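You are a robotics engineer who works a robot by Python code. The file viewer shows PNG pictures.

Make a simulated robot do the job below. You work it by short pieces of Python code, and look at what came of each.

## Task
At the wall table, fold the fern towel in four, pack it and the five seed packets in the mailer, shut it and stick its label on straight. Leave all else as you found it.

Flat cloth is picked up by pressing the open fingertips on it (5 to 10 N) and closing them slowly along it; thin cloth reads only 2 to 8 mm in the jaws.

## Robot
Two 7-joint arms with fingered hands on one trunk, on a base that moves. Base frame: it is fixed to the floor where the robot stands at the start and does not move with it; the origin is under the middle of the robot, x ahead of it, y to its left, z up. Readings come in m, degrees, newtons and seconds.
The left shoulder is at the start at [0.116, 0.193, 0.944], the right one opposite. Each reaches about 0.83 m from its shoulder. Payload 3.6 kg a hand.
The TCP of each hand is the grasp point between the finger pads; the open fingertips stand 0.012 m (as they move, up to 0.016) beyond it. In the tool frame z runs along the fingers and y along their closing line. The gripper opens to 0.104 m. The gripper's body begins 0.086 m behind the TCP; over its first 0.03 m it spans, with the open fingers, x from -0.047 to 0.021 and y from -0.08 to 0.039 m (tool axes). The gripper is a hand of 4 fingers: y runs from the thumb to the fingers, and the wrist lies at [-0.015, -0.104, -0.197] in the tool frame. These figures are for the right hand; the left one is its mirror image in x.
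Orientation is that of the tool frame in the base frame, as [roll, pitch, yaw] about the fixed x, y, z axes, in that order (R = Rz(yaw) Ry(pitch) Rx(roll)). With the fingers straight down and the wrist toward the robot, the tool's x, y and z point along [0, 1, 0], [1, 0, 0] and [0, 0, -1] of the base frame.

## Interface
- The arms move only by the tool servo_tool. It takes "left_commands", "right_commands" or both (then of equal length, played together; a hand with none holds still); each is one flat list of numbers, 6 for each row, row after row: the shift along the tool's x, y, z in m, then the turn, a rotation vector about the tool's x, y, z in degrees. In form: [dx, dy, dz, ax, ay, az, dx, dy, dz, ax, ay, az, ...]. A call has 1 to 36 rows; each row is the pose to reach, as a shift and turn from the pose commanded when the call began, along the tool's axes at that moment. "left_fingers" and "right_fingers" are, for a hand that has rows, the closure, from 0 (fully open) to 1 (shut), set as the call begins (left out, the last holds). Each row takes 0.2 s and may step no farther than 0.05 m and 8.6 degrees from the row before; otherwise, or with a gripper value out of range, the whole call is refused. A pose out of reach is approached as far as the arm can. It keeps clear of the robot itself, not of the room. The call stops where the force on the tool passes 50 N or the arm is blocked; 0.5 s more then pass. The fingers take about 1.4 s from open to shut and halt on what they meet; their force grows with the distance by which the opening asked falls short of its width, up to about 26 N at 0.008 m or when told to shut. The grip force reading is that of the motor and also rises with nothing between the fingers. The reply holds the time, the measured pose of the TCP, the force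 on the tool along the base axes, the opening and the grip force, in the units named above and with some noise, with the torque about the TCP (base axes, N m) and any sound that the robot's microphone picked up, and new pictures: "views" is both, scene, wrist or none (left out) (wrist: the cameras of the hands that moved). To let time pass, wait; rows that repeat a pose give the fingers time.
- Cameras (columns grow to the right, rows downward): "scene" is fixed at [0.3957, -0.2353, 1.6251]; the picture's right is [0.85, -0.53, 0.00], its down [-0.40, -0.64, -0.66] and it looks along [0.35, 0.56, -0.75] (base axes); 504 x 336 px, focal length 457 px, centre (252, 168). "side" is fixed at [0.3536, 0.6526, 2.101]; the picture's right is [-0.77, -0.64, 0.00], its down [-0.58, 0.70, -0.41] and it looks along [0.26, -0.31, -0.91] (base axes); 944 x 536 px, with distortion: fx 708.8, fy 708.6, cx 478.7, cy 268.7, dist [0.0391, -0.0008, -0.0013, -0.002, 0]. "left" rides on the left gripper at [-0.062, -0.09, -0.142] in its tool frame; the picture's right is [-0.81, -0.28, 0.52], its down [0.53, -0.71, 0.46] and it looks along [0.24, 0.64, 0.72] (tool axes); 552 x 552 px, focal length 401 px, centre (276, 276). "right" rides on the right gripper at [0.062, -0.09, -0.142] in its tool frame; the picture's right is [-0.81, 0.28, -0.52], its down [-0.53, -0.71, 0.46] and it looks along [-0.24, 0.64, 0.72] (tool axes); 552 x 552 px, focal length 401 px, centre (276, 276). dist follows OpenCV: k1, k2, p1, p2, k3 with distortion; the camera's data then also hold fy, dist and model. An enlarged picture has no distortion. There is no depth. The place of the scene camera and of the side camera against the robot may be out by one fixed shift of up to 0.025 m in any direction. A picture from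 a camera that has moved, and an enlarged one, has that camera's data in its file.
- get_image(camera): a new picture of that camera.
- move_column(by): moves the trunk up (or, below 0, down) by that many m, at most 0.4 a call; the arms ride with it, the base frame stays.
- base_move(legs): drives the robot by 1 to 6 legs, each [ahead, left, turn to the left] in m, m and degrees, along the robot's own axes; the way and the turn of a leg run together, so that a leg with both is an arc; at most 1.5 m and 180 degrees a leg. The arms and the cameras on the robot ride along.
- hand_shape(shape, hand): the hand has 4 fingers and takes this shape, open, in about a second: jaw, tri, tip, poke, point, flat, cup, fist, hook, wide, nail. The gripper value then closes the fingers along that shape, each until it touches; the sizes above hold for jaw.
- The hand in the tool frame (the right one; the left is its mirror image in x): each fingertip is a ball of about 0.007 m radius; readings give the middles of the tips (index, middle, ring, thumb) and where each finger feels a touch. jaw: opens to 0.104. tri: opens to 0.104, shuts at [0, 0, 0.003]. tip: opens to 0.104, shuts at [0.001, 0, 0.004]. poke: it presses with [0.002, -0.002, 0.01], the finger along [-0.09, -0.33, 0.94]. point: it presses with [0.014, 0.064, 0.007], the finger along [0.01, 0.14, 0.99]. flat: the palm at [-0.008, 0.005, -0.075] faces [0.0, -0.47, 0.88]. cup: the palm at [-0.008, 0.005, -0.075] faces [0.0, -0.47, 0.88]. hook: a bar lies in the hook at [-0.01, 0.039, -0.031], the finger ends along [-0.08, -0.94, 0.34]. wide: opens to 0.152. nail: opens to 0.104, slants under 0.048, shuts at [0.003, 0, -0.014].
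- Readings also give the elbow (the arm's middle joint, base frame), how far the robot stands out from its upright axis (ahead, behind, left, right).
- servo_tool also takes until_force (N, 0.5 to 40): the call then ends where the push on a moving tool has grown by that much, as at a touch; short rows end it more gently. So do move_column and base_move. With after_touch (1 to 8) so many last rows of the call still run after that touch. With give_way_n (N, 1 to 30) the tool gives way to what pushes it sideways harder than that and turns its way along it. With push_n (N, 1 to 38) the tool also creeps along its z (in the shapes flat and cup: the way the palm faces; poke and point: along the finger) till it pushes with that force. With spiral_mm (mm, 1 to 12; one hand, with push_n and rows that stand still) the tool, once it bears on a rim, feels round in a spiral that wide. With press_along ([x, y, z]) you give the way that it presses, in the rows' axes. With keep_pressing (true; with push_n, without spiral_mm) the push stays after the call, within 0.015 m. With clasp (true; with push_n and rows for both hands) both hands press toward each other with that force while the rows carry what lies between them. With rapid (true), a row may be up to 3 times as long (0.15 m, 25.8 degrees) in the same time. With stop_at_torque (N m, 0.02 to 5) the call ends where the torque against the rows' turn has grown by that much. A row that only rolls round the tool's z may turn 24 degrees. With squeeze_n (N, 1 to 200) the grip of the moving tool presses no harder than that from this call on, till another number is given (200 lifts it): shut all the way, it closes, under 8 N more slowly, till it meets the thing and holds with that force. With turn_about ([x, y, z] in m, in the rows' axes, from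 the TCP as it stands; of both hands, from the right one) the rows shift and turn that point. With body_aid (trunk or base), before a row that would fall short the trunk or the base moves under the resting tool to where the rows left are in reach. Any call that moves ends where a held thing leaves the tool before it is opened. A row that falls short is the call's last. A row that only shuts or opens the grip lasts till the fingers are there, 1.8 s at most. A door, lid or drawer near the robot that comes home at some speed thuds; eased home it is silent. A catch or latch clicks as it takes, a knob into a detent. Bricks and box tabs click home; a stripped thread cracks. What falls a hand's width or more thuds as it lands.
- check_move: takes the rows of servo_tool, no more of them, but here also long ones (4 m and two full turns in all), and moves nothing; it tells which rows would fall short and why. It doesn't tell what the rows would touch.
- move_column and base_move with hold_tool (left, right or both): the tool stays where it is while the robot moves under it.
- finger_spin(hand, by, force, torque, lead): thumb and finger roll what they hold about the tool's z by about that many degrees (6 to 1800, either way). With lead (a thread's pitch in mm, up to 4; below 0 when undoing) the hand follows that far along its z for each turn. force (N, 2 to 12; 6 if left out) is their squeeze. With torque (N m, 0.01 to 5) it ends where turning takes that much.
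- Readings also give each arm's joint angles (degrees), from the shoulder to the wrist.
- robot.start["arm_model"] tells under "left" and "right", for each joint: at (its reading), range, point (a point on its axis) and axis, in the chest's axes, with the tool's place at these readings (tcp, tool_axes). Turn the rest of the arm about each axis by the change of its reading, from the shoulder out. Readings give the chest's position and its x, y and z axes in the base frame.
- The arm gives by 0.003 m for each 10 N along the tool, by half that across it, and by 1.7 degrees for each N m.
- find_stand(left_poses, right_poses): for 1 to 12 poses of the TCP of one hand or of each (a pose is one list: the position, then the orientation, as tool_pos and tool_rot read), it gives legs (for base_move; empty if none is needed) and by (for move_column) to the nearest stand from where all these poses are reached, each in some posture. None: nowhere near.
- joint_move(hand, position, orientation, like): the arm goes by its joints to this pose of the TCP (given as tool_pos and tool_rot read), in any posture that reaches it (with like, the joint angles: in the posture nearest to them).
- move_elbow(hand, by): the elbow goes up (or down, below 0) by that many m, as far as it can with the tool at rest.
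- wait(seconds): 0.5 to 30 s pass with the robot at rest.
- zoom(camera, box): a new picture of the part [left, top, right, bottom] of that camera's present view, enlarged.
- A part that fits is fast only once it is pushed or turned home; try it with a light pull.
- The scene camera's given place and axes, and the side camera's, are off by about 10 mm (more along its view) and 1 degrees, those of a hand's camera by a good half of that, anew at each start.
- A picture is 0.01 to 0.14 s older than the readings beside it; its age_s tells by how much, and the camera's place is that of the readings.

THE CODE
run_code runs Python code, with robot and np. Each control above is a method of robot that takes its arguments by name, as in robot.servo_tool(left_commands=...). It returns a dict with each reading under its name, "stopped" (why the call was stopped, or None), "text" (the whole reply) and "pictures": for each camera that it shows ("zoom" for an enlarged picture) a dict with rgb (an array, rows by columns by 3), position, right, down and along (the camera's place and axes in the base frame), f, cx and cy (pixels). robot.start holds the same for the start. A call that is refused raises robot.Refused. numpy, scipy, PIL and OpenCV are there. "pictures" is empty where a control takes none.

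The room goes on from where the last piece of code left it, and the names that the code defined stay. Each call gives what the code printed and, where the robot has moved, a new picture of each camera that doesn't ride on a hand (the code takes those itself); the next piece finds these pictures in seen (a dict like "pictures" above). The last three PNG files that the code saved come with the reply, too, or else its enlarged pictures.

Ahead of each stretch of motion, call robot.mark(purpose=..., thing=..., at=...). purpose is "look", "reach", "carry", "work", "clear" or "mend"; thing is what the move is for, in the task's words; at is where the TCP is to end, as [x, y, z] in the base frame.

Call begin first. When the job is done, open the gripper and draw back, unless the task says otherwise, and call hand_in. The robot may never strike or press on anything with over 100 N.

Request:
begin()

```text
The code runs in /workdir/runs/start0.
t: 0.0
left_tool_pos: [0.4688, 0.3453, 1.0241]
left_tool_rot: [-179.9, 0.0, 90.0]
left_contact_force: [0.0, -0.1, -0.4]
left_torque: [0.0, 0.0, 0.0]
left_grip_width: 0.1037
left_grasp_force: 0.1
left_shape: jaw
left_fingertips: [[-0.0061, 0.0582, 0.0031], [0.0119, 0.0595, 0.0043], [0.0287, 0.0599, -0.0001], [0.0007, -0.0588, 0.0014]]
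left_joint angles: [138.2, 67.7, -38.8, 105.8, 85.3, -115.2, 32.1]
left_elbow: [0.2472, 0.4716, 0.9843]
right_tool_pos: [0.5632, -0.0492, 1.0097]
right_tool_rot: [-180.0, 0.0, 90.0]
right_contact_force: [0.3, -0.9, -0.4]
right_torque: [-0.02, -0.02, 0.01]
right_grip_width: 0.1036
right_grasp_force: 0.1
right_shape: jaw
right_fingertips: [[0.0064, 0.0582, 0.0036], [-0.0114, 0.0585, 0.0044], [-0.0279, 0.0594, 0.0], [0.0007, -0.0592, 0.0022]]
right_joint angles: [143.7, 21.1, -55.3, 94.1, 67.1, -115.2, 60.9]
right_elbow: [0.4054, -0.2811, 1.028]
trunk travel left (down, up): [-0.175, 0.361]
robot x, y, heading: [0.0007, -0.0015, -0.1]
stands out: [0.639, 0.298, 0.548, 0.357]
chest position: [0.101, 0.001, 0.9576]
chest axes: [[0.756, 0.0, -0.6546], [0.0, 1.0, 0.0], [0.6546, 0.0, 0.756]]
at 0 s; pictures: scene, side
```

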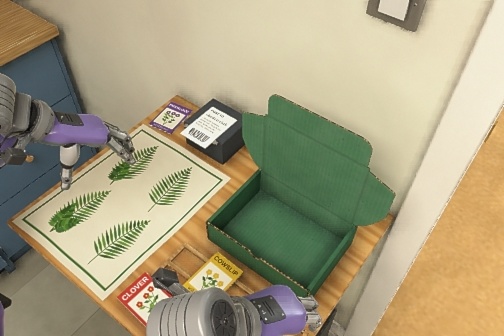

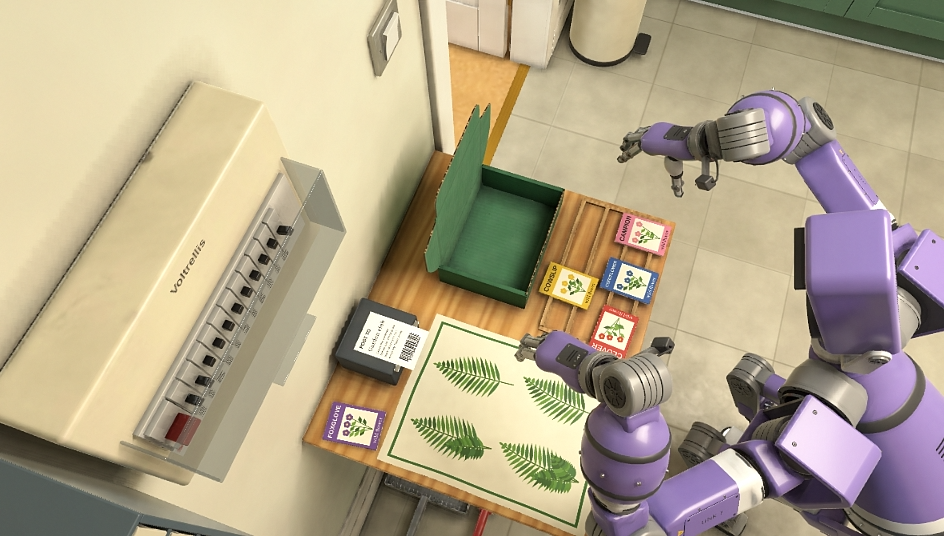

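```python
import numpy as np, cv2
from PIL import Image
print(robot.start.keys())
for k,v in robot.start.items():
    if k not in('pictures','text'): print(k, v)
for k,p in robot.start['pictures'].items():
    print(k,{a:b for a,b in p.items() if a!='rgb'}, p['rgb'].shape)
def sv(p,name):
    Image.fromarray(np.asarray(p['rgb']).astype(np.uint8)).save(name)
z=robot.zoom(camera='side',box=[400,80,700,380]); sv(z['pictures']['zoom'],'z1.png'); Z1=z['pictures']['zoom']
print({a:b for a,b in Z1.items() if a!='rgb'}, Z1['rgb'].shape)
z=robot.zoom(camera='side',box=[290,270,620,536]); sv(z['pictures']['zoom'],'z2.png'); Z2=z['pictures']['zoom']
z=robot.zoom(camera='scene',box=[180,80,420,320]); sv(z['pictures']['zoom'],'z3.png'); Z3=z['pictures']['zoom']
```

```text
dict_keys(['stopped', 'text', 't', 'left_tool_pos', 'left_tool_rot', 'left_contact_force', 'left_torque', 'left_grip_width', 'left_grasp_force', 'left_shape', 'left_fingertips', 'left_joint angles', 'left_elbow', 'right_tool_pos', 'right_tool_rot', 'right_contact_force', 'right_torque', 'right_grip_width', 'right_grasp_force', 'right_shape', 'right_fingertips', 'right_joint angles', 'right_elbow', 'trunk travel left (down, up)', 'robot x, y, heading', 'stands out', 'chest position', 'chest axes', 'pictures', 'arm_model'])
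stopped None
t 0.0
left_tool_pos [0.4688, 0.3453, 1.0241]
left_tool_rot [-179.9, 0.0, 90.0]
left_contact_force [0.0, -0.1, -0.4]
left_torque [0.0, 0.0, 0.0]
left_grip_width 0.1037
left_grasp_force 0.1
left_shape jaw
left_fingertips [[-0.0061, 0.0582, 0.0031], [0.0119, 0.0595, 0.0043], [0.0287, 0.0599, -0.0001], [0.0007, -0.0588, 0.0014]]
left_joint angles [138.2, 67.7, -38.8, 105.8, 85.3, -115.2, 32.1]
left_elbow [0.2472, 0.4716, 0.9843]
right_tool_pos [0.5632, -0.0492, 1.0097]
right_tool_rot [-180.0, 0.0, 90.0]
right_contact_force [0.3, -0.9, -0.4]
right_torque [-0.02, -0.02, 0.01]
right_grip_width 0.1036
right_grasp_force 0.1
right_shape jaw
right_fingertips [[0.0064, 0.0582, 0.0036], [-0.0114, 0.0585, 0.0044], [-0.0279, 0.0594, 0.0], [0.0007, -0.0592, 0.0022]]
right_joint angles [143.7, 21.1, -55.3, 94.1, 67.1, -115.2, 60.9]
right_elbow [0.4054, -0.2811, 1.028]
trunk travel left (down, up) [-0.175, 0.361]
robot x, y, heading [0.0007, -0.0015, -0.1]
stands out [0.639, 0.298, 0.548, 0.357]
chest position [0.101, 0.001, 0.9576]
chest axes [[0.756, 0.0, -0.6546], [0.0, 1.0, 0.0], [0.6546, 0.0, 0.756]]
arm_model {'left': {'at': [138.15, 67.69, -38.83, 105.83, 85.29, -115.17, 32.13], 'range': [[-66.0, 170.0], [-23.0, 147.0], [-147.0, 147.0], [2.0, 144.0], [-164.0, 164.0], [-115.0, 115.0], [-172.0, 172.0]], 'point': [[0.02, 0.1246, 0.0], [0.02, 0.1926, 0.0], [0.0437, 0.2792, 0.0265], [0.0934, 0.4743, 0.116], [0.0754, 0.454, 0.2088], [0.0255, 0.3598, 0.373], [0.0793, 0.3597, 0.3614]], 'axis': [[0.0, -1.0, 0.0], [-0.7449, 0.0, 0.6672], [-0.2532, -0.9252, -0.2827], [0.9479, -0.2957, 0.1185], [0.255, 0.4813, -0.8386], [-0.1125, -0.8466, -0.5201], [-0.9776, 0.0007, 0.2102]], 'slides': [False, False, False, False, False, False, False], 'tcp': [0.2335, 0.3446, 0.2922], 'tool_axes':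 [[0.0008, 1.0, 0.0002], [0.7563, -0.0008, 0.6543], [0.6543, -0.0003, -0.7563]]}, 'right': {'at': [143.75, 21.09, -55.3, 94.12, 67.14, -115.17, 60.9], 'range': [[-66.0, 170.0], [-23.0, 147.0], [-147.0, 147.0], [2.0, 144.0], [-164.0, 164.0], [-115.0, 115.0], [-172.0, 172.0]], 'point': [[0.02, -0.1246, 0.0], [0.02, -0.1926, 0.0], [0.0716, -0.2263, 0.0704], [0.1839, -0.2825, 0.2515], [0.1695, -0.2185, 0.3225], [0.1063, -0.0636, 0.4243], [0.16, -0.0636, 0.4127]], 'axis': [[0.0, -1.0, 0.0], [0.8064, 0.0, -0.5914], [0.5517, -0.3599, 0.7524], [-0.7841, -0.5312, 0.3209], [-0.323, 0.7909, 0.5197], [0.1836, -0.4864, 0.8542], [0.9776, -0.0002, -0.2103]], 'slides': [False, False, False, False, False, False, False], 'tcp': [0.3143, -0.0487, 0.3434], 'tool_axes': [[0.0002, 1.0, 0.0], [0.7563, -0.0001, 0.6542], [0.6542, -0.0002, -0.7563]]}}
scene {'position': array([ 0.3957, -0.2353,  1.6251]), 'right': array([ 0.8509, -0.5254,  0.    ]), 'down': array([-0.3956, -0.6407, -0.658 ]), 'along': array([ 0.3457,  0.5599, -0.753 ]), 'f': 457.1, 'cx': 252.0, 'cy': 168.0, 'age_s': 0.046} (336, 504, 3)
right {'position': array([0.4722, 0.0134, 1.153 ]), 'right': array([ 0.2753, -0.8101,  0.5176]), 'down': array([-0.7135, -0.533 , -0.4547]), 'along': array([ 0.6442, -0.2441, -0.7248]), 'f': 400.9, 'cx': 276.0, 'cy': 276.0, 'age_s': 0.018} (552, 552, 3)
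left {'position': array([0.378 , 0.2828, 1.1676]), 'right': array([-0.275 , -0.8115, -0.5156]), 'down': array([-0.7143,  0.5314, -0.4555]), 'along': array([ 0.6436,  0.2431, -0.7257]), 'f': 400.9, 'cx': 276.0, 'cy': 276.0, 'age_s': 0.046} (552, 552, 3)
side {'position': array([0.3536, 0.6526, 2.101 ]), 'right': array([-0.7676, -0.641 ,  0.    ]), 'down': array([-0.5849,  0.7004, -0.4091]), 'along': array([ 0.2622, -0.314 , -0.9125]), 'f': 708.8, 'cx': 478.7, 'cy': 268.7, 'fy': 708.6, 'dist': array([ 0.0391, -0.0008, -0.0013, -0.002 ,  0.    ]), 'model': 'radial', 'age_s': 0.048} (536, 944, 3)
{'position': array([0.3536, 0.6526, 2.101 ]), 'right': array([-0.7676, -0.641 ,  0.    ]), 'down': array([-0.5849,  0.7004, -0.4091]), 'along': array([ 0.2622, -0.314 , -0.9125]), 'f': 1268.6, 'cx': 344.6, 'cy': 336.4, 'age_s': 0.048} (536, 944, 3)
at 0 s; pictures: z1.png, z2.png, z3.png
```

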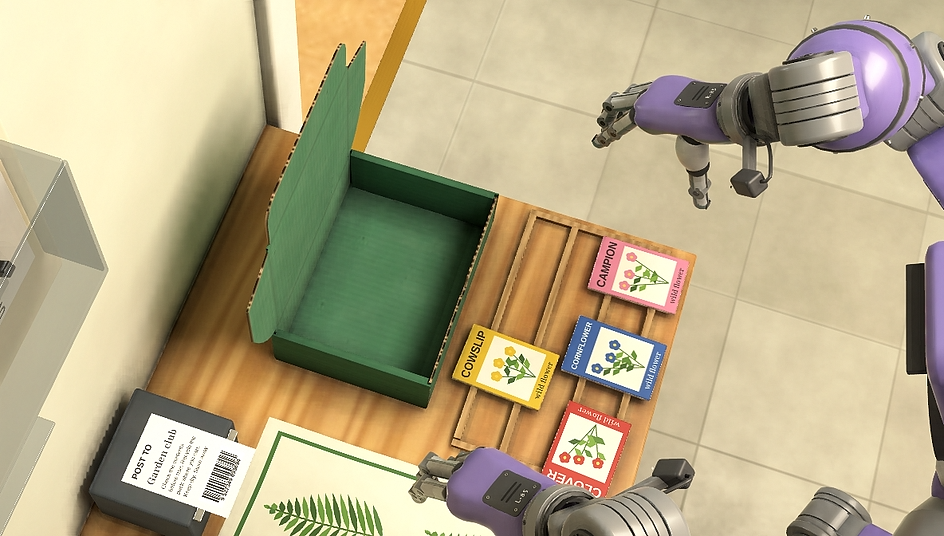

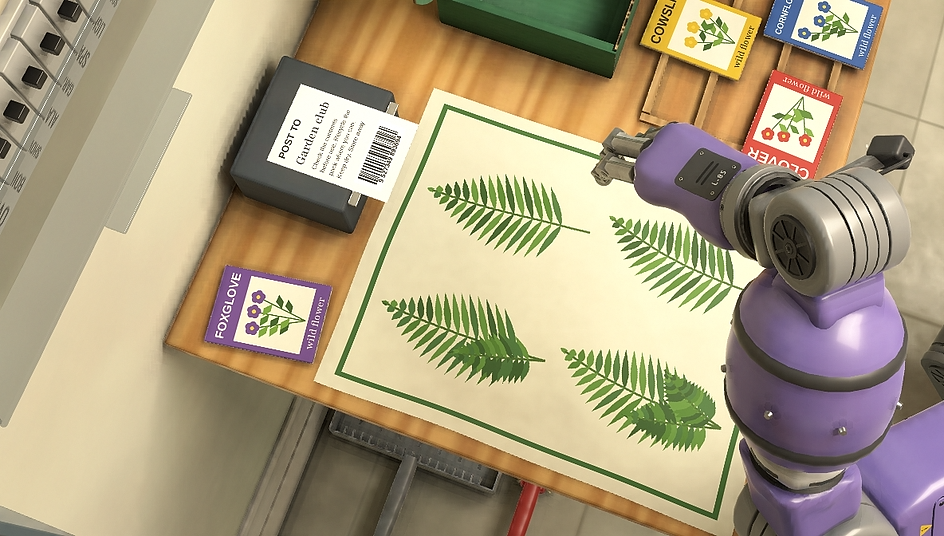

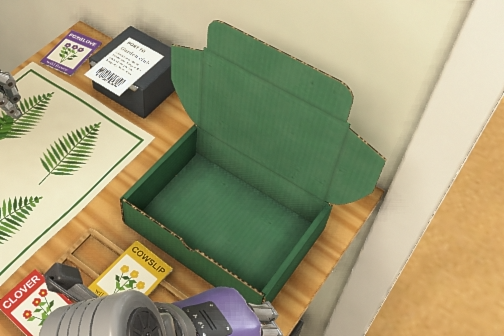

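```python
L0=robot.get_image(camera='left')['pictures']['left']; R0=robot.get_image(camera='right')['pictures']['right']
sv(L0,'l.png'); sv(R0,'r.png')
z=robot.zoom(camera='scene',box=[230,85,400,240]); sv(z['pictures']['zoom'],'z3.png'); Z4=z['pictures']['zoom']
```

```text
at 0 s; pictures: l.png, r.png, z3.png
```

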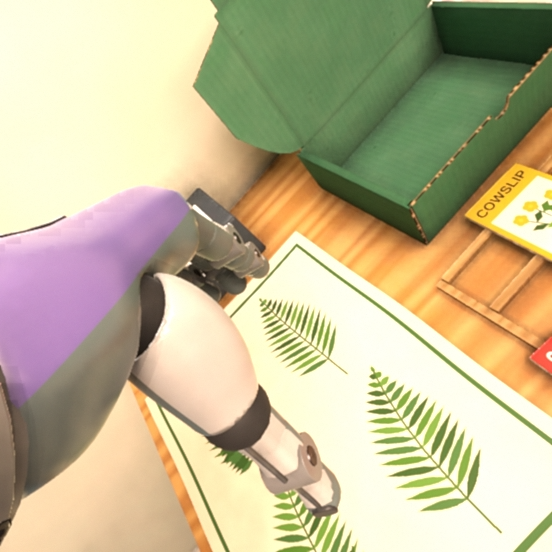

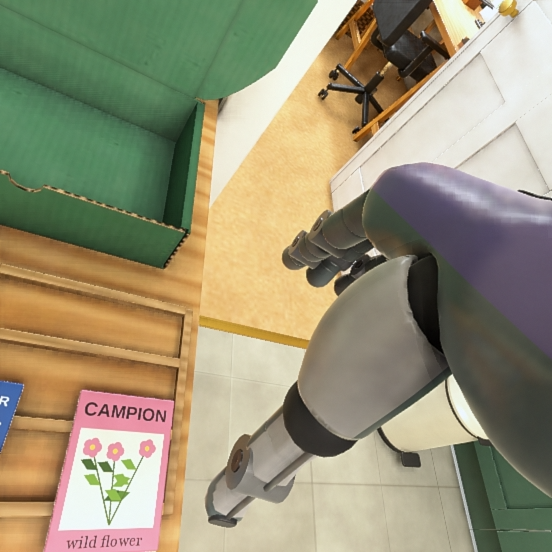

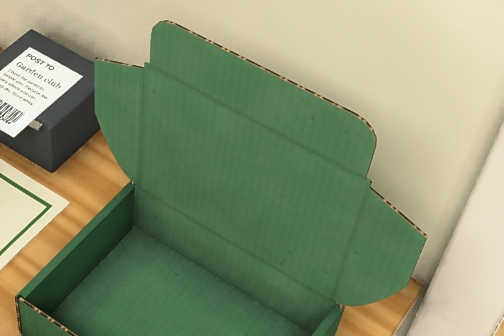

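```python
def zm(cam,box,name):
    z=robot.zoom(camera=cam,box=box)['pictures']['zoom']; sv(z,name); return z
Za=zm('side',[410,90,590,320],'a.png')
Zb=zm('left',[170,0,552,300],'b.png')
Zc=zm('right',[0,0,330,330],'c.png')
```

```text
at 0 s; pictures: a.png, b.png, c.png
```

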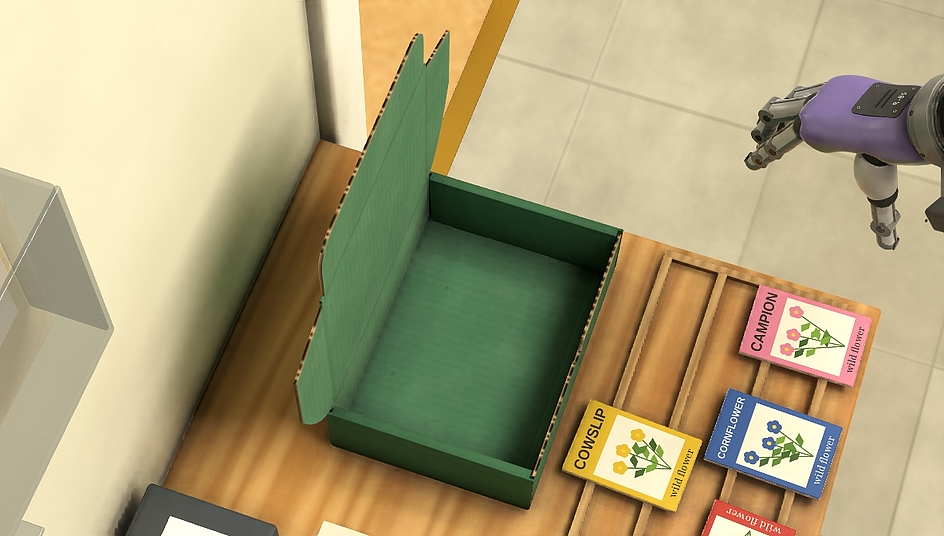

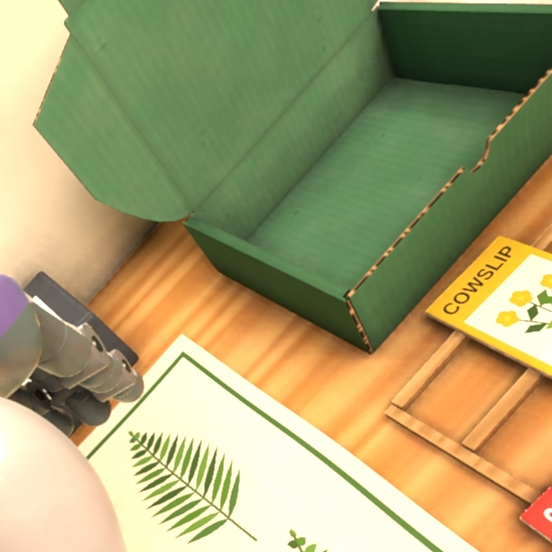

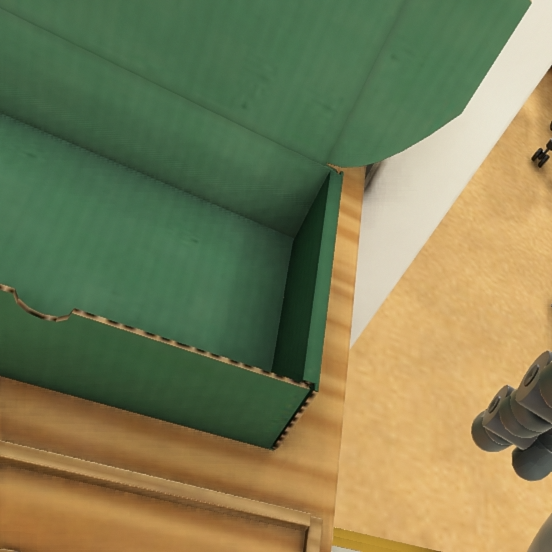

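```python
Zd=zm('side',[310,285,450,395],'a.png')
Ze=zm('scene',[135,85,255,175],'b.png')
Zf=zm('side',[520,185,690,365],'c.png')
```

```text
at 0 s; pictures: a.png, b.png, c.png
```

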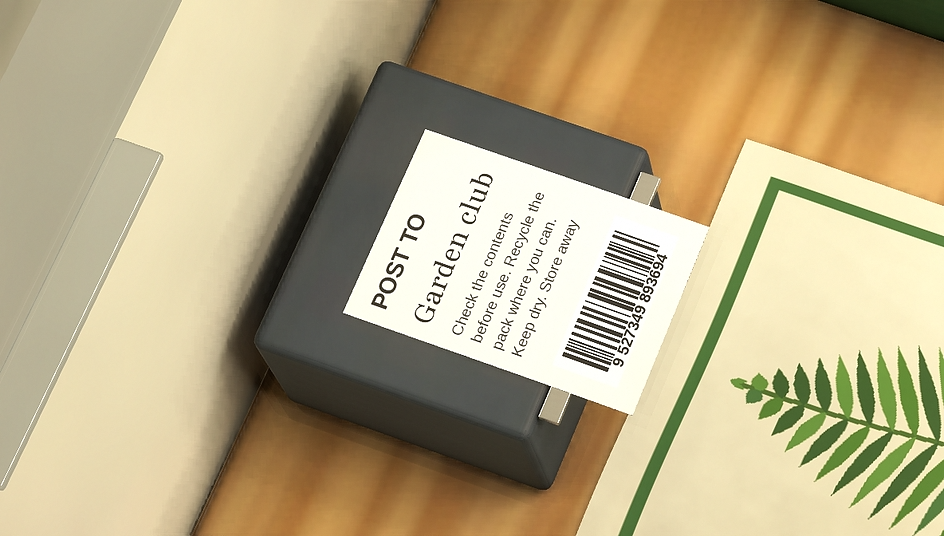

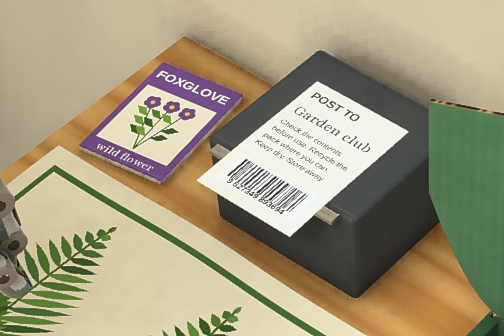

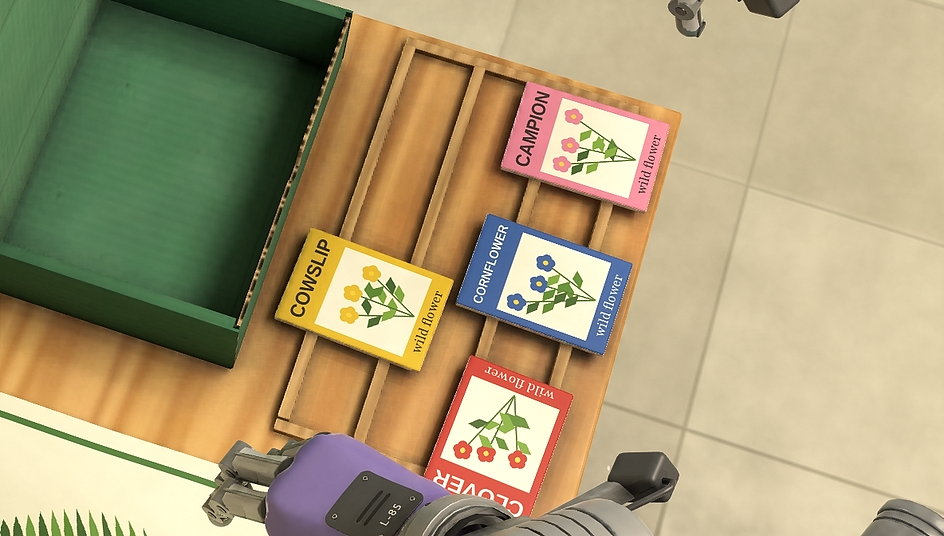

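```python
from scipy.spatial.transform import Rotation as Rot
from scipy.optimize import least_squares
def ray(p,uv):
    u,v=uv
    if 'dist' in p and p.get('dist') is not None:
        K=np.array([[p['f'],0,p['cx']],[0,p.get('fy',p['f']),p['cy']],[0,0,1]])
        x,y=cv2.undistortPoints(np.array([[[u,v]]],float),K,np.array(p['dist']))[0,0]
    else:
        x=(u-p['cx'])/p['f']; y=(v-p['cy'])/p['f']
    d=np.array(p['right'])*x+np.array(p['down'])*y+np.array(p['along'])
    return np.array(p['position'],float), d/np.linalg.norm(d)
def tri(*obs):
    A=np.zeros((3,3));b=np.zeros(3);rs=[]
    for p,uv in obs:
        o,d=ray(p,uv);M=np.eye(3)-np.outer(d,d);A+=M;b+=M@o;rs.append((o,M))
    X=np.linalg.solve(A,b)
    return X.round(4),[round(float(np.linalg.norm(M@(X-o))),4) for o,M in rs]
def onz(p,uv,z):
    o,d=ray(p,uv); return (o+d*(z-o[2])/d[2]).round(4)
print('FL bottom',tri((Za,(529,509)),(Zb,(371,352))))
print('FL top',tri((Za,(533,477)),(Zb,(348,295)),(Z3,(121,200))))
print('FR top',tri((Za,(622,231)),(Zc,(315,388))))
print('towel BR',tri((Za,(323,522)),(Zb,(184,335)),(Z3,(156,137))))
print('wing L',tri((Za,(296,381)),(Zb,(35,124)),(Z4,(95,59))))
Zg=zm('scene',[0,110,240,320],'a.png')
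Zh=zm('scene',[100,200,340,336],'b.png')
Zi=zm('right',[0,270,280,552],'c.png')
```

```text
FL bottom (array([0.5884, 0.2408, 0.8629]), [0.0065, 0.0065])
FL top (array([0.5904, 0.2336, 0.9066]), [0.0091, 0.0102, 0.011])
FR top (array([0.6745, 0.0102, 0.9136]), [0.001, 0.001])
towel BR (array([0.7079, 0.3466, 0.8423]), [0.0087, 0.0025, 0.0068])
wing L (array([0.7341, 0.3318, 1.0349]), [0.0139, 0.007, 0.0082])
at 0 s; pictures: a.png, b.png, c.png
```

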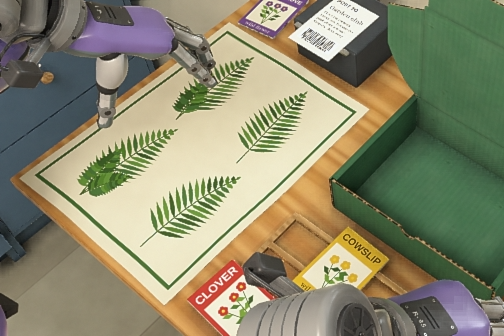

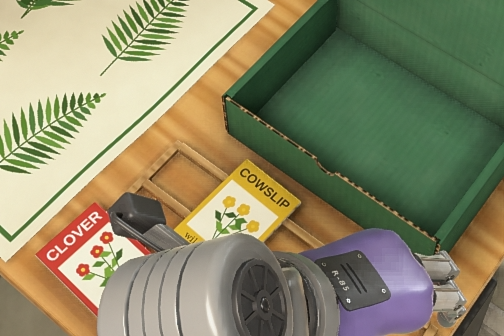

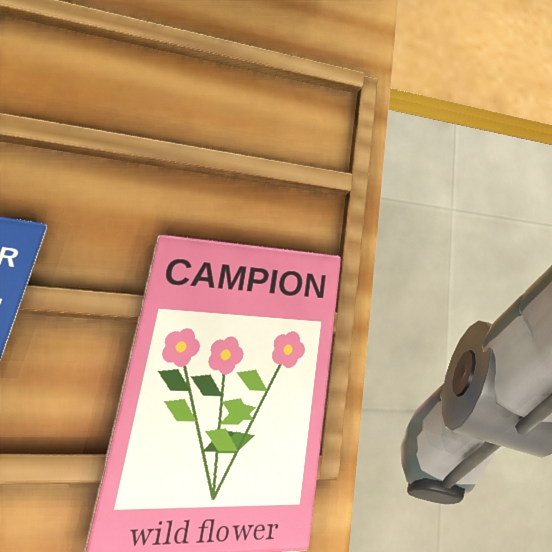

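```python
def toolR(r): return Rot.from_euler('xyz',r,degrees=True).as_matrix()
S=robot.start
def tipsW(s,h): return np.array(s[h+'_tool_pos'])+np.array(s[h+'_fingertips'])@toolR(s[h+'_tool_rot']).T
imgs=dict(Za=('side',Za),Zd=('side',Zd),Zf=('side',Zf),Z2=('side',Z2),Z1=('side',Z1),Zb=('left',Zb),L0=('left',L0),Zc=('right',Zc),Zi=('right',Zi),R0=('right',R0),Z3=('scene',Z3),Z4=('scene',Z4),Ze=('scene',Ze),Zg=('scene',Zg),Zh=('scene',Zh))
obs={
'FLb':dict(Za=(529,509),Zb=(371,352),Zh=(227,133)),
'FLt':dict(Za=(532,477),Zb=(347,295),Zh=(224,97)),
'FRt':dict(Za=(622,231),Zc=(317,388)),
'twBR':dict(Zd=(746,139),Zb=(184,335),Zh=(274,4)),
'wingL':dict(Za=(296,381),Zb=(35,124),Z4=(95,59)),
'wingR':dict(Za=(447,32),Z4=(427,237)),
'cowTL':dict(Zf=(277,315),Zb=(427,313),Zh=(248,160)),
'cowTR':dict(Zf=(311,228),Zb=(501,237),Zh=(301,201)),
'camTL':dict(Zf=(501,165),Zi=(158,236)),
'camTR':dict(Zf=(528,81),Zi=(341,254)),
'rackBL':dict(Zf=(275,428),Zb=(386,411),Zh=(179,141)),
'labTL':dict(Zd=(343,313),Ze=(316,81)),
'labTR':dict(Zd=(425,129),Ze=(409,130)),
'labBR':dict(Zd=(711,228),Ze=(290,237)),
'labBL':dict(Zd=(631,414),Ze=(197,180)),
'foxTL':dict(Z2=(205,341),Ze=(162,62)),
'foxTR':dict(Z2=(226,265),Ze=(243,93)),
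'foxBR':dict(Z2=(332,285),Ze=(161,181)),
'foxBL':dict(Z2=(313,363),Ze=(80,147)),
'twBL':dict(Z2=(314,381),Zg=(229,24)),
'bBRt':dict(Za=(432,173),Zc=(338,171),Z4=(340,305)),
'cornTR':dict(Zf=(488,214),Zi=(46,222)),
'fern1':dict(Zd=(731,381),Zb=(131,433),Zg=(306,93)),
'fern1s':dict(Z2=(590,233),Zb=(256,540),Zg=(237,163)),
'fern2':dict(Z2=(610,217),L0=(371,367),Zg=(241,178)),
'fern4':dict(Z2=(561,349),Zg=(177,129)),
'fern3':dict(Z2=(383,302),Zg=(254,58)),
}
tl=tipsW(S,'left');tr=tipsW(S,'right')
known={'lth':(tl[3],dict(Zg=(105,120),L0=(322,499))),'rth':(tr[3],dict(Za=(887,240),R0=(225,507))),'rix':(tr[0],dict(Za=(755,160),R0=(294,258))),'lix':(tl[0],dict(Zg=(212,82),L0=(258,266)))}
cams=['scene','side','left','right']
def corr(p,c):
    R=Rot.from_rotvec(c[3:]).as_matrix(); q=dict(p)
    q['position']=np.array(p['position'])+c[:3]
    for k in('right','down','along'): q[k]=R@np.array(p[k])
    return q
def proj(p,X):
    d=np.array(X)-np.array(p['position']); z=d@p['along']
    x=d@p['right']/z;y=d@p['down']/z
    if 'dist' in p:
        k1,k2,p1,p2,k3=p['dist'];r2=x*x+y*y;s=1+k1*r2+k2*r2*r2
        x,y=x*s+2*p1*x*y+p2*(r2+2*x*x),y*s+p1*(r2+2*y*y)+2*p2*x*y
    return np.stack([p['cx']+p['f']*x,p['cy']+p.get('fy',p['f'])*y],-1)
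names=list(obs)
tablepts=['twBR','twBL','fern1','fern1s','fern2','fern3','fern4']
def res(v):
    C={c:v[6*i:6*i+6] for i,c in enumerate(cams)}; sh=v[24:27]; zt=v[27]; P=v[28:].reshape(-1,3); r=[]
    I={k:corr(p,C[c]) for k,(c,p) in imgs.items()}
    for n,X in zip(names,P):
        for k,uv in obs[n].items(): r+=list((proj(I[k],X)-uv)/1.3)
        if n in tablepts: r.append((X[2]-zt)/0.0005)
    for n,(X,o) in known.items():
        for k,uv in o.items(): r+=list((proj(I[k],X)-uv)/(3 if imgs[k][0] in('scene','side') else 4))
    for c in cams:
        if c in('scene','side'): r+=list((C[c][:3]-sh)/0.01)+list(C[c][3:]/np.radians(0.8))
        else: r+=list(C[c][:3]/0.004)+list(C[c][3:]/np.radians(0.5))
    r+=list(sh/0.012)
    return np.array(r)
v0=np.r_[np.zeros(27),0.85,np.ravel([tri(*[(imgs[k][1],uv) for k,uv in obs[n].items()])[0] for n in names])]
sol=least_squares(res,v0,loss='soft_l1'); v=sol.x
CC={c:v[6*i:6*i+6] for i,c in enumerate(cams)}
for c in cams: print(c,CC[c][:3].round(4),np.degrees(CC[c][3:]).round(2))
print('zt',v[27],sol.cost)
PT=dict(zip(names,v[28:].reshape(-1,3)))
I={k:corr(p,CC[c]) for k,(c,p) in imgs.items()}
for n in names: print(n,PT[n].round(4),{k:(proj(I[k],PT[n])-uv).round(1).tolist() for k,uv in obs[n].items()})
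for n,(X,o) in known.items(): print(n,{k:(proj(I[k],X)-uv).round(1).tolist() for k,uv in o.items()})
```

```text
scene [0.019  0.0019 0.015 ] [-0.81 -0.06 -0.88]
side [ 0.0103  0.0096 -0.0034] [ 0.19 -0.32 -0.09]
left [-0.0032 -0.0043  0.0106] [ 0.14 -0.22 -0.33]
right [ 0.0033 -0.0006 -0.0008] [ 0.15 -0.02 -0.08]
zt 0.8211341388749721 22.887488969823487
FLb [0.6151 0.2358 0.8246] {'Za': [-0.0, -0.5], 'Zb': [0.6, 0.8], 'Zh': [0.3, -1.5]}
FLt [0.6166 0.2342 0.8887] {'Za': [1.0, -0.3], 'Zb': [0.0, 0.9], 'Zh': [1.2, -1.4]}
FRt [0.6979 0.0097 0.8884] {'Za': [-0.0, -1.3], 'Zc': [-0.6, 0.2]}
twBR [0.739  0.3506 0.8212] {'Zd': [0.2, 0.4], 'Zb': [-1.7, -0.3], 'Zh': [1.5, 1.4]}
wingL [0.7626 0.3347 1.0292] {'Za': [0.2, 1.3], 'Zb': [0.2, -0.4], 'Z4': [0.7, -0.5]}
wingR [0.8757 0.0273 1.0257] {'Za': [0.0, 0.0], 'Z4': [0.0, -0.0]}
cowTL [0.6138 0.1929 0.833 ] {'Zf': [-1.1, 1.0], 'Zb': [0.8, -1.4], 'Zh': [-0.6, 0.2]}
cowTR [0.6341 0.1285 0.8329] {'Zf': [0.5, 0.2], 'Zb': [-0.9, -0.3], 'Zh': [0.1, 0.7]}
camTL [0.5634 0.013  0.8358] {'Zf': [0.9, 1.6], 'Zi': [0.4, -0.5]}
camTR [ 0.5872 -0.0506  0.8376] {'Zf': [-0.2, -0.4], 'Zi': [-0.2, 0.1]}
rackBL [0.5692 0.2514 0.8262] {'Zf': [-0.7, -1.1], 'Zb': [0.5, 0.7], 'Zh': [-0.7, -0.3]}
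labTL [0.7852 0.5131 0.8969] {'Zd': [0.1, 0.2], 'Ze': [0.3, -0.2]}
labTR [0.8116 0.4421 0.8968] {'Zd': [-0.2, -0.3], 'Ze': [-0.6, 0.3]}
labBR [0.7047 0.4029 0.8948] {'Zd': [-0.3, -0.4], 'Ze': [-0.8, 0.4]}
labBL [0.6797 0.4743 0.8957] {'Zd': [0.1, 0.1], 'Ze': [0.1, -0.1]}
foxTL [0.7364 0.6587 0.8273] {'Z2': [-0.1, -0.1], 'Ze': [-0.1, 0.1]}
foxTR [0.7697 0.5987 0.8278] {'Z2': [-0.2, -0.2], 'Ze': [-0.2, 0.1]}
foxBR [0.6835 0.5512 0.8274] {'Z2': [0.4, 0.4], 'Ze': [0.4, -0.2]}
foxBL [0.6512 0.6119 0.8253] {'Z2': [-0.5, -0.5], 'Ze': [-0.4, 0.2]}
twBL [0.6401 0.6224 0.8211] {'Z2': [0.2, 0.1], 'Zg': [0.3, -0.4]}
bBRt [0.8559 0.0701 0.8904] {'Za': [-0.1, 0.8], 'Zc': [0.5, -0.2], 'Z4': [-0.0, 0.2]}
cornTR [0.5511 0.0468 0.8353] {'Zf': [-0.8, -1.0], 'Zi': [-0.3, 0.4]}
fern1 [0.6784 0.4284 0.821 ] {'Zd': [0.7, 0.3], 'Zb': [-1.7, -0.9], 'Zg': [1.4, -0.8]}
fern1s [0.5384 0.3663 0.8212] {'Z2': [-1.2, -0.3], 'Zb': [0.5, 0.5], 'Zg': [0.0, 0.2]}
fern2 [0.5329 0.3425 0.8211] {'Z2': [-0.2, -0.2], 'L0': [0.5, 0.0], 'Zg': [-0.4, -0.6]}
fern4 [0.4917 0.4638 0.8212] {'Z2': [-0.0, 0.4], 'Zg': [0.7, 0.5]}
fern3 [0.6404 0.5327 0.8211] {'Z2': [-0.2, -0.2], 'Zg': [-0.5, 0.3]}
lth {'Zg': [-1.8, 0.5], 'L0': [-3.0, -5.1]}
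rth {'Za': [2.7, -1.1], 'R0': [1.5, -4.1]}
rix {'Za': [2.4, 1.1], 'R0': [0.3, 3.0]}
lix {'Zg': [-3.5, 0.1], 'L0': [0.7, 3.7]}
at 0 s; pictures: none, as the robot has not moved
```

```python
ZT=0.821
def cp(cam,p): return corr(p,CC[cam])
TH=np.radians(20.0)
def setTH(t):
    global TH,U,V
    TH=t;U=np.array([np.cos(TH),np.sin(TH),0]);V=np.array([-np.sin(TH),np.cos(TH),0])
setTH(TH)
def uv_(X): X=np.array(X,float); return np.array([X@U,X@V,X[2]]).round(4)
def W(u,v,z): return U*u+V*v+np.array([0,0,z])
def ortho(p,z,ur=(0.45,1.0),vr=(-0.32,0.45),s=1200,name=None,grid=0.05):
    # up = +u, left = +v
    h=int((ur[1]-ur[0])*s);w=int((vr[1]-vr[0])*s)
    uu=ur[1]-np.arange(h)/s; vv=vr[1]-np.arange(w)/s
    X=uu[:,None,None]*U+vv[None,:,None]*V+np.array([0,0,z])
    m=proj(p,X).astype(np.float32)
    im=cv2.remap(np.asarray(p['rgb']).astype(np.uint8),m[...,0],m[...,1],cv2.INTER_CUBIC)
    if grid:
        ov=im.copy()
        for g in np.arange(np.ceil(ur[0]/grid)*grid,ur[1],grid):
            y=int(round((ur[1]-g)*s));cv2.line(ov,(0,y),(w,y),(0,200,255),1);cv2.putText(im,'%.2f'%g,(2,y-2),0,0.4,(255,0,0),1);cv2.putText(ov,'%.2f'%g,(2,y-2),0,0.4,(255,0,0),1)
        for g in np.arange(np.ceil(vr[0]/grid)*grid,vr[1],grid):
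            x=int(round((vr[1]-g)*s));cv2.line(ov,(x,0),(x,h),(0,200,255),1);cv2.putText(im,'%.2f'%g,(x+2,12),0,0.4,(255,0,0),1);cv2.putText(ov,'%.2f'%g,(x+2,12),0,0.4,(255,0,0),1)
        im=cv2.addWeighted(im,0.6,ov,0.4,0)
    if name: Image.fromarray(im).save(name)
    return im
Zs=zm('side',[290,130,700,536],'a.png')
ortho(cp('side',Zs),ZT,name='a.png')
Zsc=zm('scene',[0,90,400,336],'b.png')
ortho(cp('scene',Zsc),ZT,name='b.png')
for n in names: print(n,uv_(PT[n]))
print('towel FL',uv_(onz(I['Zg'],(21,178),ZT)),'FR',uv_(onz(I['Zg'],(165,304),ZT)))
print('table BR',uv_(onz(I['Za'],(321,140),ZT)),'FR',uv_(onz(I['Za'],(880,309),ZT)),'BL',uv_(onz(I['Z2'],(166,341),ZT)),'FL',uv_(onz(I['Zg'],(11,180),ZT)))
```

```text
FLb [0.6587 0.0112 0.8246]
FLt [0.6596 0.0091 0.8887]
FRt [ 0.6591 -0.2295  0.8884]
twBR [0.8144 0.0767 0.8212]
wingL [0.831  0.0537 1.0292]
wingR [ 0.8322 -0.2739  1.0257]
cowTL [ 0.6428 -0.0286  0.833 ]
cowTR [ 0.6398 -0.0961  0.8329]
camTL [ 0.5338 -0.1805  0.8358]
camTR [ 0.5345 -0.2483  0.8376]
rackBL [0.6209 0.0415 0.8262]
labTL [0.9134 0.2136 0.8969]
labTR [0.9138 0.1379 0.8968]
labBR [0.8    0.1376 0.8948]
labBL [0.801  0.2132 0.8957]
foxTL [0.9172 0.3672 0.8273]
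foxTR [0.9281 0.2993 0.8278]
foxBR [0.8308 0.2842 0.8274]
foxBL [0.8212 0.3522 0.8253]
twBL [0.8144 0.366  0.8211]
bBRt [ 0.8283 -0.2268  0.8904]
cornTR [ 0.5339 -0.1445  0.8353]
fern1 [0.784  0.1705 0.821 ]
fern1s [0.6312 0.1601 0.8212]
fern2 [0.6179 0.1396 0.8211]
fern4 [0.6207 0.2676 0.8212]
fern3 [0.784  0.2815 0.8211]
towel FL [0.4385 0.3699 0.821 ] FR [0.4376 0.0812 0.821 ]
table BR [ 0.9511 -0.2687  0.821 ] FR [ 0.4297 -0.2689  0.821 ] BL [0.9513 0.3782 0.821 ] FL [0.4285 0.3776 0.821 ]
at 0 s; pictures: a.png, b.png
```

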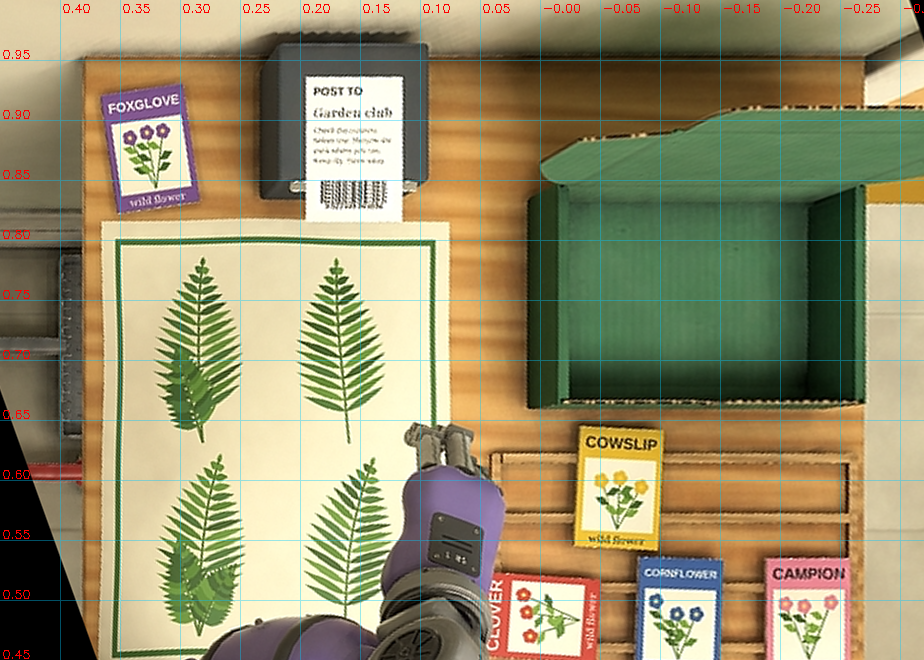

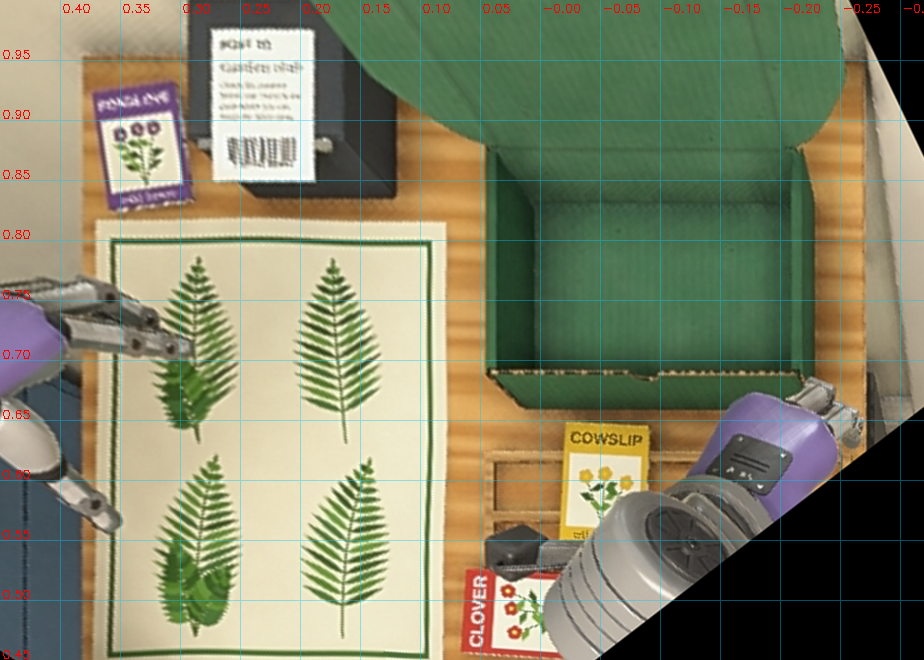

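```python
def Rd(yaw=0,tilt=0,roll=0):
    # yaw: heading of tool y (thumb->fingers) from table u, to the left; tilt>0: fingers point forward along the heading; roll>0: fingers point to the left of heading
    B=np.array([[0,1,0],[1,0,0],[0,0,-1.]]).T
    return Rot.from_euler('z',TH+np.radians(yaw)).as_matrix()@Rot.from_euler('y',-tilt,degrees=True).as_matrix()@Rot.from_euler('x',roll,degrees=True).as_matrix()@B
def pose(p,R): return [float(a) for a in p]+[float(a) for a in Rot.from_matrix(R).as_euler('xyz',degrees=True)]
print(Rd(0,30)[:,2],Rd(0,0,30)[:,2])
def fs(l,r):
    kw={}
    if l: kw['left_poses']=l
    if r: kw['right_poses']=r
    o=robot.find_stand(**kw); print(o['text']); return o
o=fs([pose(W(.79,.345,.833),Rd(0)),pose(W(.62,.345,.99),Rd(0,20)),pose(W(.46,.345,.84),Rd(0,30))],[pose(W(.79,.105,.833),Rd(10)),pose(W(.62,.105,.99),Rd(10,20)),pose(W(.46,.105,.84),Rd(10,30))])
o=fs([pose(W(.79,.345,.833),Rd(0)),pose(W(.875,.325,.833),Rd(-80))],[pose(W(.79,.105,.833),Rd(10)),pose(W(.485,-.215,.84),Rd(90)),pose(W(.75,-.1,.86),Rd(0))])
Zr=zm('side',[600,200,944,536],'a.png')
Zr2=zm('scene',[0,150,200,336],'b.png')
# fuse box on the wall
sd=cp('side',S['pictures']['side'])
def onu(p,uv,u):
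    o,d=ray(p,uv); return uv_(o+d*(u-o@U)/(d@U))
for px in [(192,82),(0,420),(180,482),(260,100),(343,228),(318,168),(225,483)]: print(px,onu(sd,px,0.955),onu(sd,px,0.86))
```

```text
[ 0.46984631  0.17101007 -0.8660254 ] [-0.17101007  0.46984631 -0.8660254 ]
legs: [[0.225, 0.0, 0.0], [0.0, 0.0, 30.0]]
by: 0.2
legs: [[0.225, 0.225, 0.0]]
by: 0.0
(192, 82) [0.955  0.1935 1.5803] [0.86   0.2683 1.7074]
(0, 420) [0.955  0.5088 1.5501] [0.86   0.5061 1.6847]
(180, 482) [0.955  0.5092 1.2009] [0.86   0.5064 1.4212]
(260, 100) [0.955  0.1275 1.4742] [0.86   0.2185 1.6274]
(343, 228) [0.955  0.0806 1.0928] [0.86   0.1831 1.3397]
(318, 168) [0.955  0.0831 1.2734] [0.86   0.185  1.4759]
(225, 483) [0.955  0.4916 1.0628] [0.86   0.4931 1.3171]
at 0 s; pictures: scene, side, a.png, b.png
```

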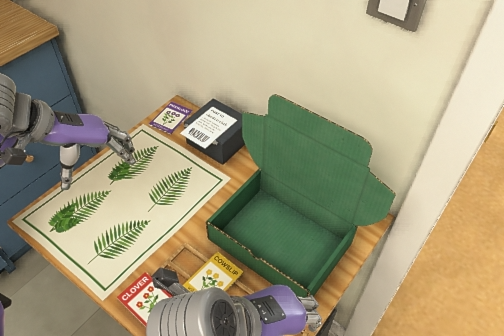

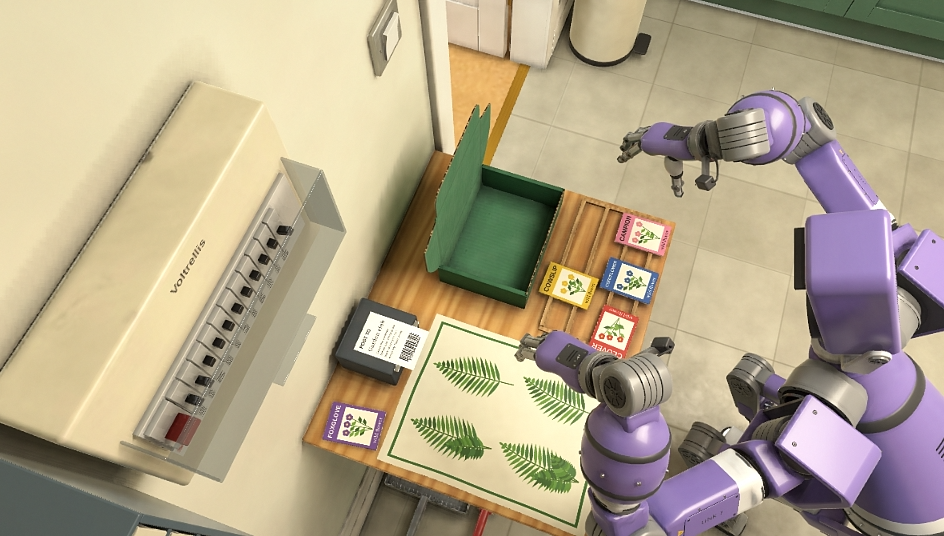

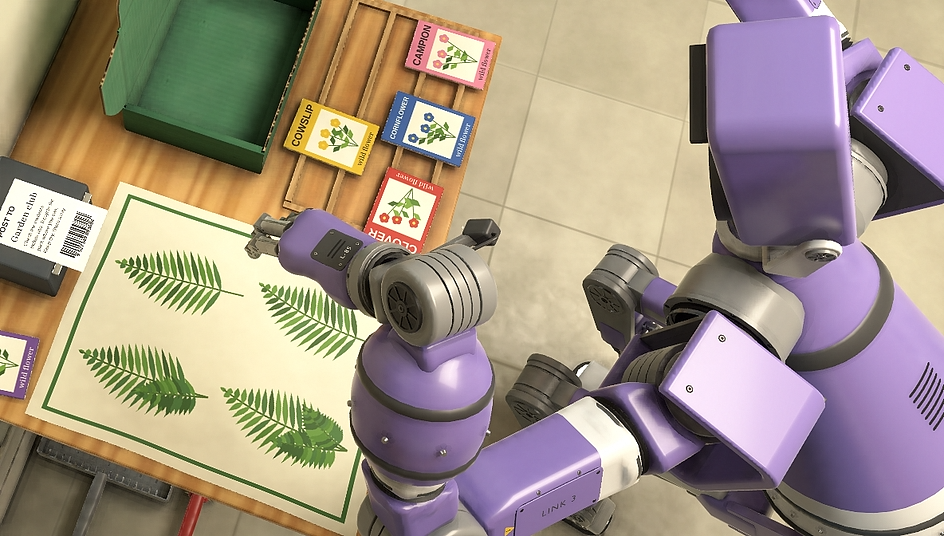

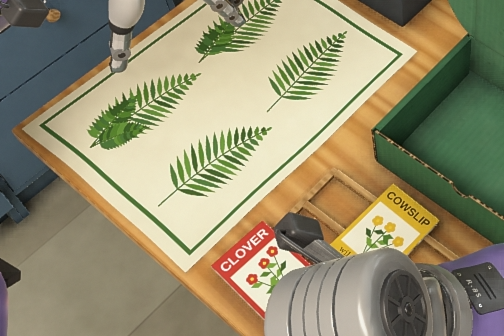

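```python
sc=cp('scene',S['pictures']['scene'])
print('cabinet foot',uv_(onz(sc,(14,268),0.0)),'top corner',uv_(onz(sc,(57,33),0.9)),uv_(onz(sc,(0,66),0.9)))
AM=S['arm_model']
def fk(h,q,full=False):
    m=AM[h];T=np.eye(4);pts=[]
    for a,q0,p,qq in zip(m['axis'],m['at'],m['point'],q):
        a=np.array(a)/np.linalg.norm(a);p=np.array(p)
        pts.append(T[:3,:3]@p+T[:3,3])
        R=cv2.Rodrigues(a*np.radians(qq-q0))[0];A=np.eye(4);A[:3,:3]=R;A[:3,3]=p-R@p;T=T@A
    pos=T[:3,:3]@np.array(m['tcp'])+T[:3,3];R=T[:3,:3]@np.array(m['tool_axes']).T
    return (pos,R,pts) if full else (pos,R)
def chest(s): return np.array(s['chest position']),np.array(s['chest axes']).T
def ik(h,p,R,ch,q0,w=0.0005):
    c,C=ch;pl=C.T@(p-c);Rl=C.T@R;lo,hi=np.array(AM[h]['range']).T
    q0=np.clip(q0,lo+.5,hi-.5)
    def f(q):
        a,B=fk(h,q);return np.r_[(a-pl)*100,cv2.Rodrigues(B@Rl.T)[0].ravel()*20,(q-q0)*w]
    s=least_squares(f,q0,bounds=(lo,hi));e=f(s.x)
    return s.x,np.linalg.norm(e[:3])/100,np.degrees(np.linalg.norm(e[3:6])/20)
robot.mark(purpose='reach',thing='fern towel',at=[0.4688,0.3453,1.22])
st=robot.move_column(by=0.2); print(st['text'])
for h in('left','right'):
    c,C=chest(st);p,R=fk(h,st[h+'_joint angles']);print(c+C@p,st[h+'_tool_pos'])
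```

```text
cabinet foot [0.4395 0.9066 0.    ] top corner [0.8758 0.7589 0.9   ] [0.69   0.7504 0.9   ]
t: 3.2
left_tool_pos: [0.4683, 0.345, 1.2237]
left_tool_rot: [-179.8, -0.3, 90.0]
left_contact_force: [-0.6, 0.1, 0.4]
left_torque: [0.01, 0.01, -0.01]
left_grip_width: 0.1037
left_grasp_force: 0.0
left_shape: jaw
left_fingertips: [[-0.0061, 0.0582, 0.0031], [0.0119, 0.0595, 0.0043], [0.0287, 0.0599, -0.0001], [0.0007, -0.0588, 0.0014]]
left_joint angles: [127.2, 61.3, -39.2, 98.1, 78.3, -115.3, 27.8]
left_elbow: [0.2377, 0.4599, 1.1827]
right_tool_pos: [0.5638, -0.0491, 1.21]
right_tool_rot: [-180.0, -0.1, 90.0]
right_contact_force: [0.1, 0.7, 0.7]
right_torque: [-0.01, 0.0, -0.01]
right_grip_width: 0.1036
right_grasp_force: 0.0
right_shape: jaw
right_fingertips: [[0.0064, 0.0582, 0.0036], [-0.0114, 0.0585, 0.0044], [-0.0279, 0.0594, 0.0], [0.0007, -0.0592, 0.0022]]
right_joint angles: [130.1, 15.9, -50.2, 83.7, 57.4, -114.9, 51.1]
right_elbow: [0.3728, -0.2552, 1.2071]
trunk travel left (down, up): [-0.375, 0.161]
robot x, y, heading: [0.0007, -0.0015, -0.1]
stands out: [0.64, 0.267, 0.532, 0.333]
chest position: [0.0584, 0.0003, 1.149]
chest axes: [[0.8636, 0.0, -0.5042], [0.0, 1.0, 0.0], [0.5042, 0.0, 0.8636]]
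[0.46796942 0.34540777 1.22484135] [0.4683, 0.345, 1.2237]
[ 0.56399674 -0.04843062  1.21101048] [0.5638, -0.0491, 1.21]
at 3 s; pictures: scene, side
```

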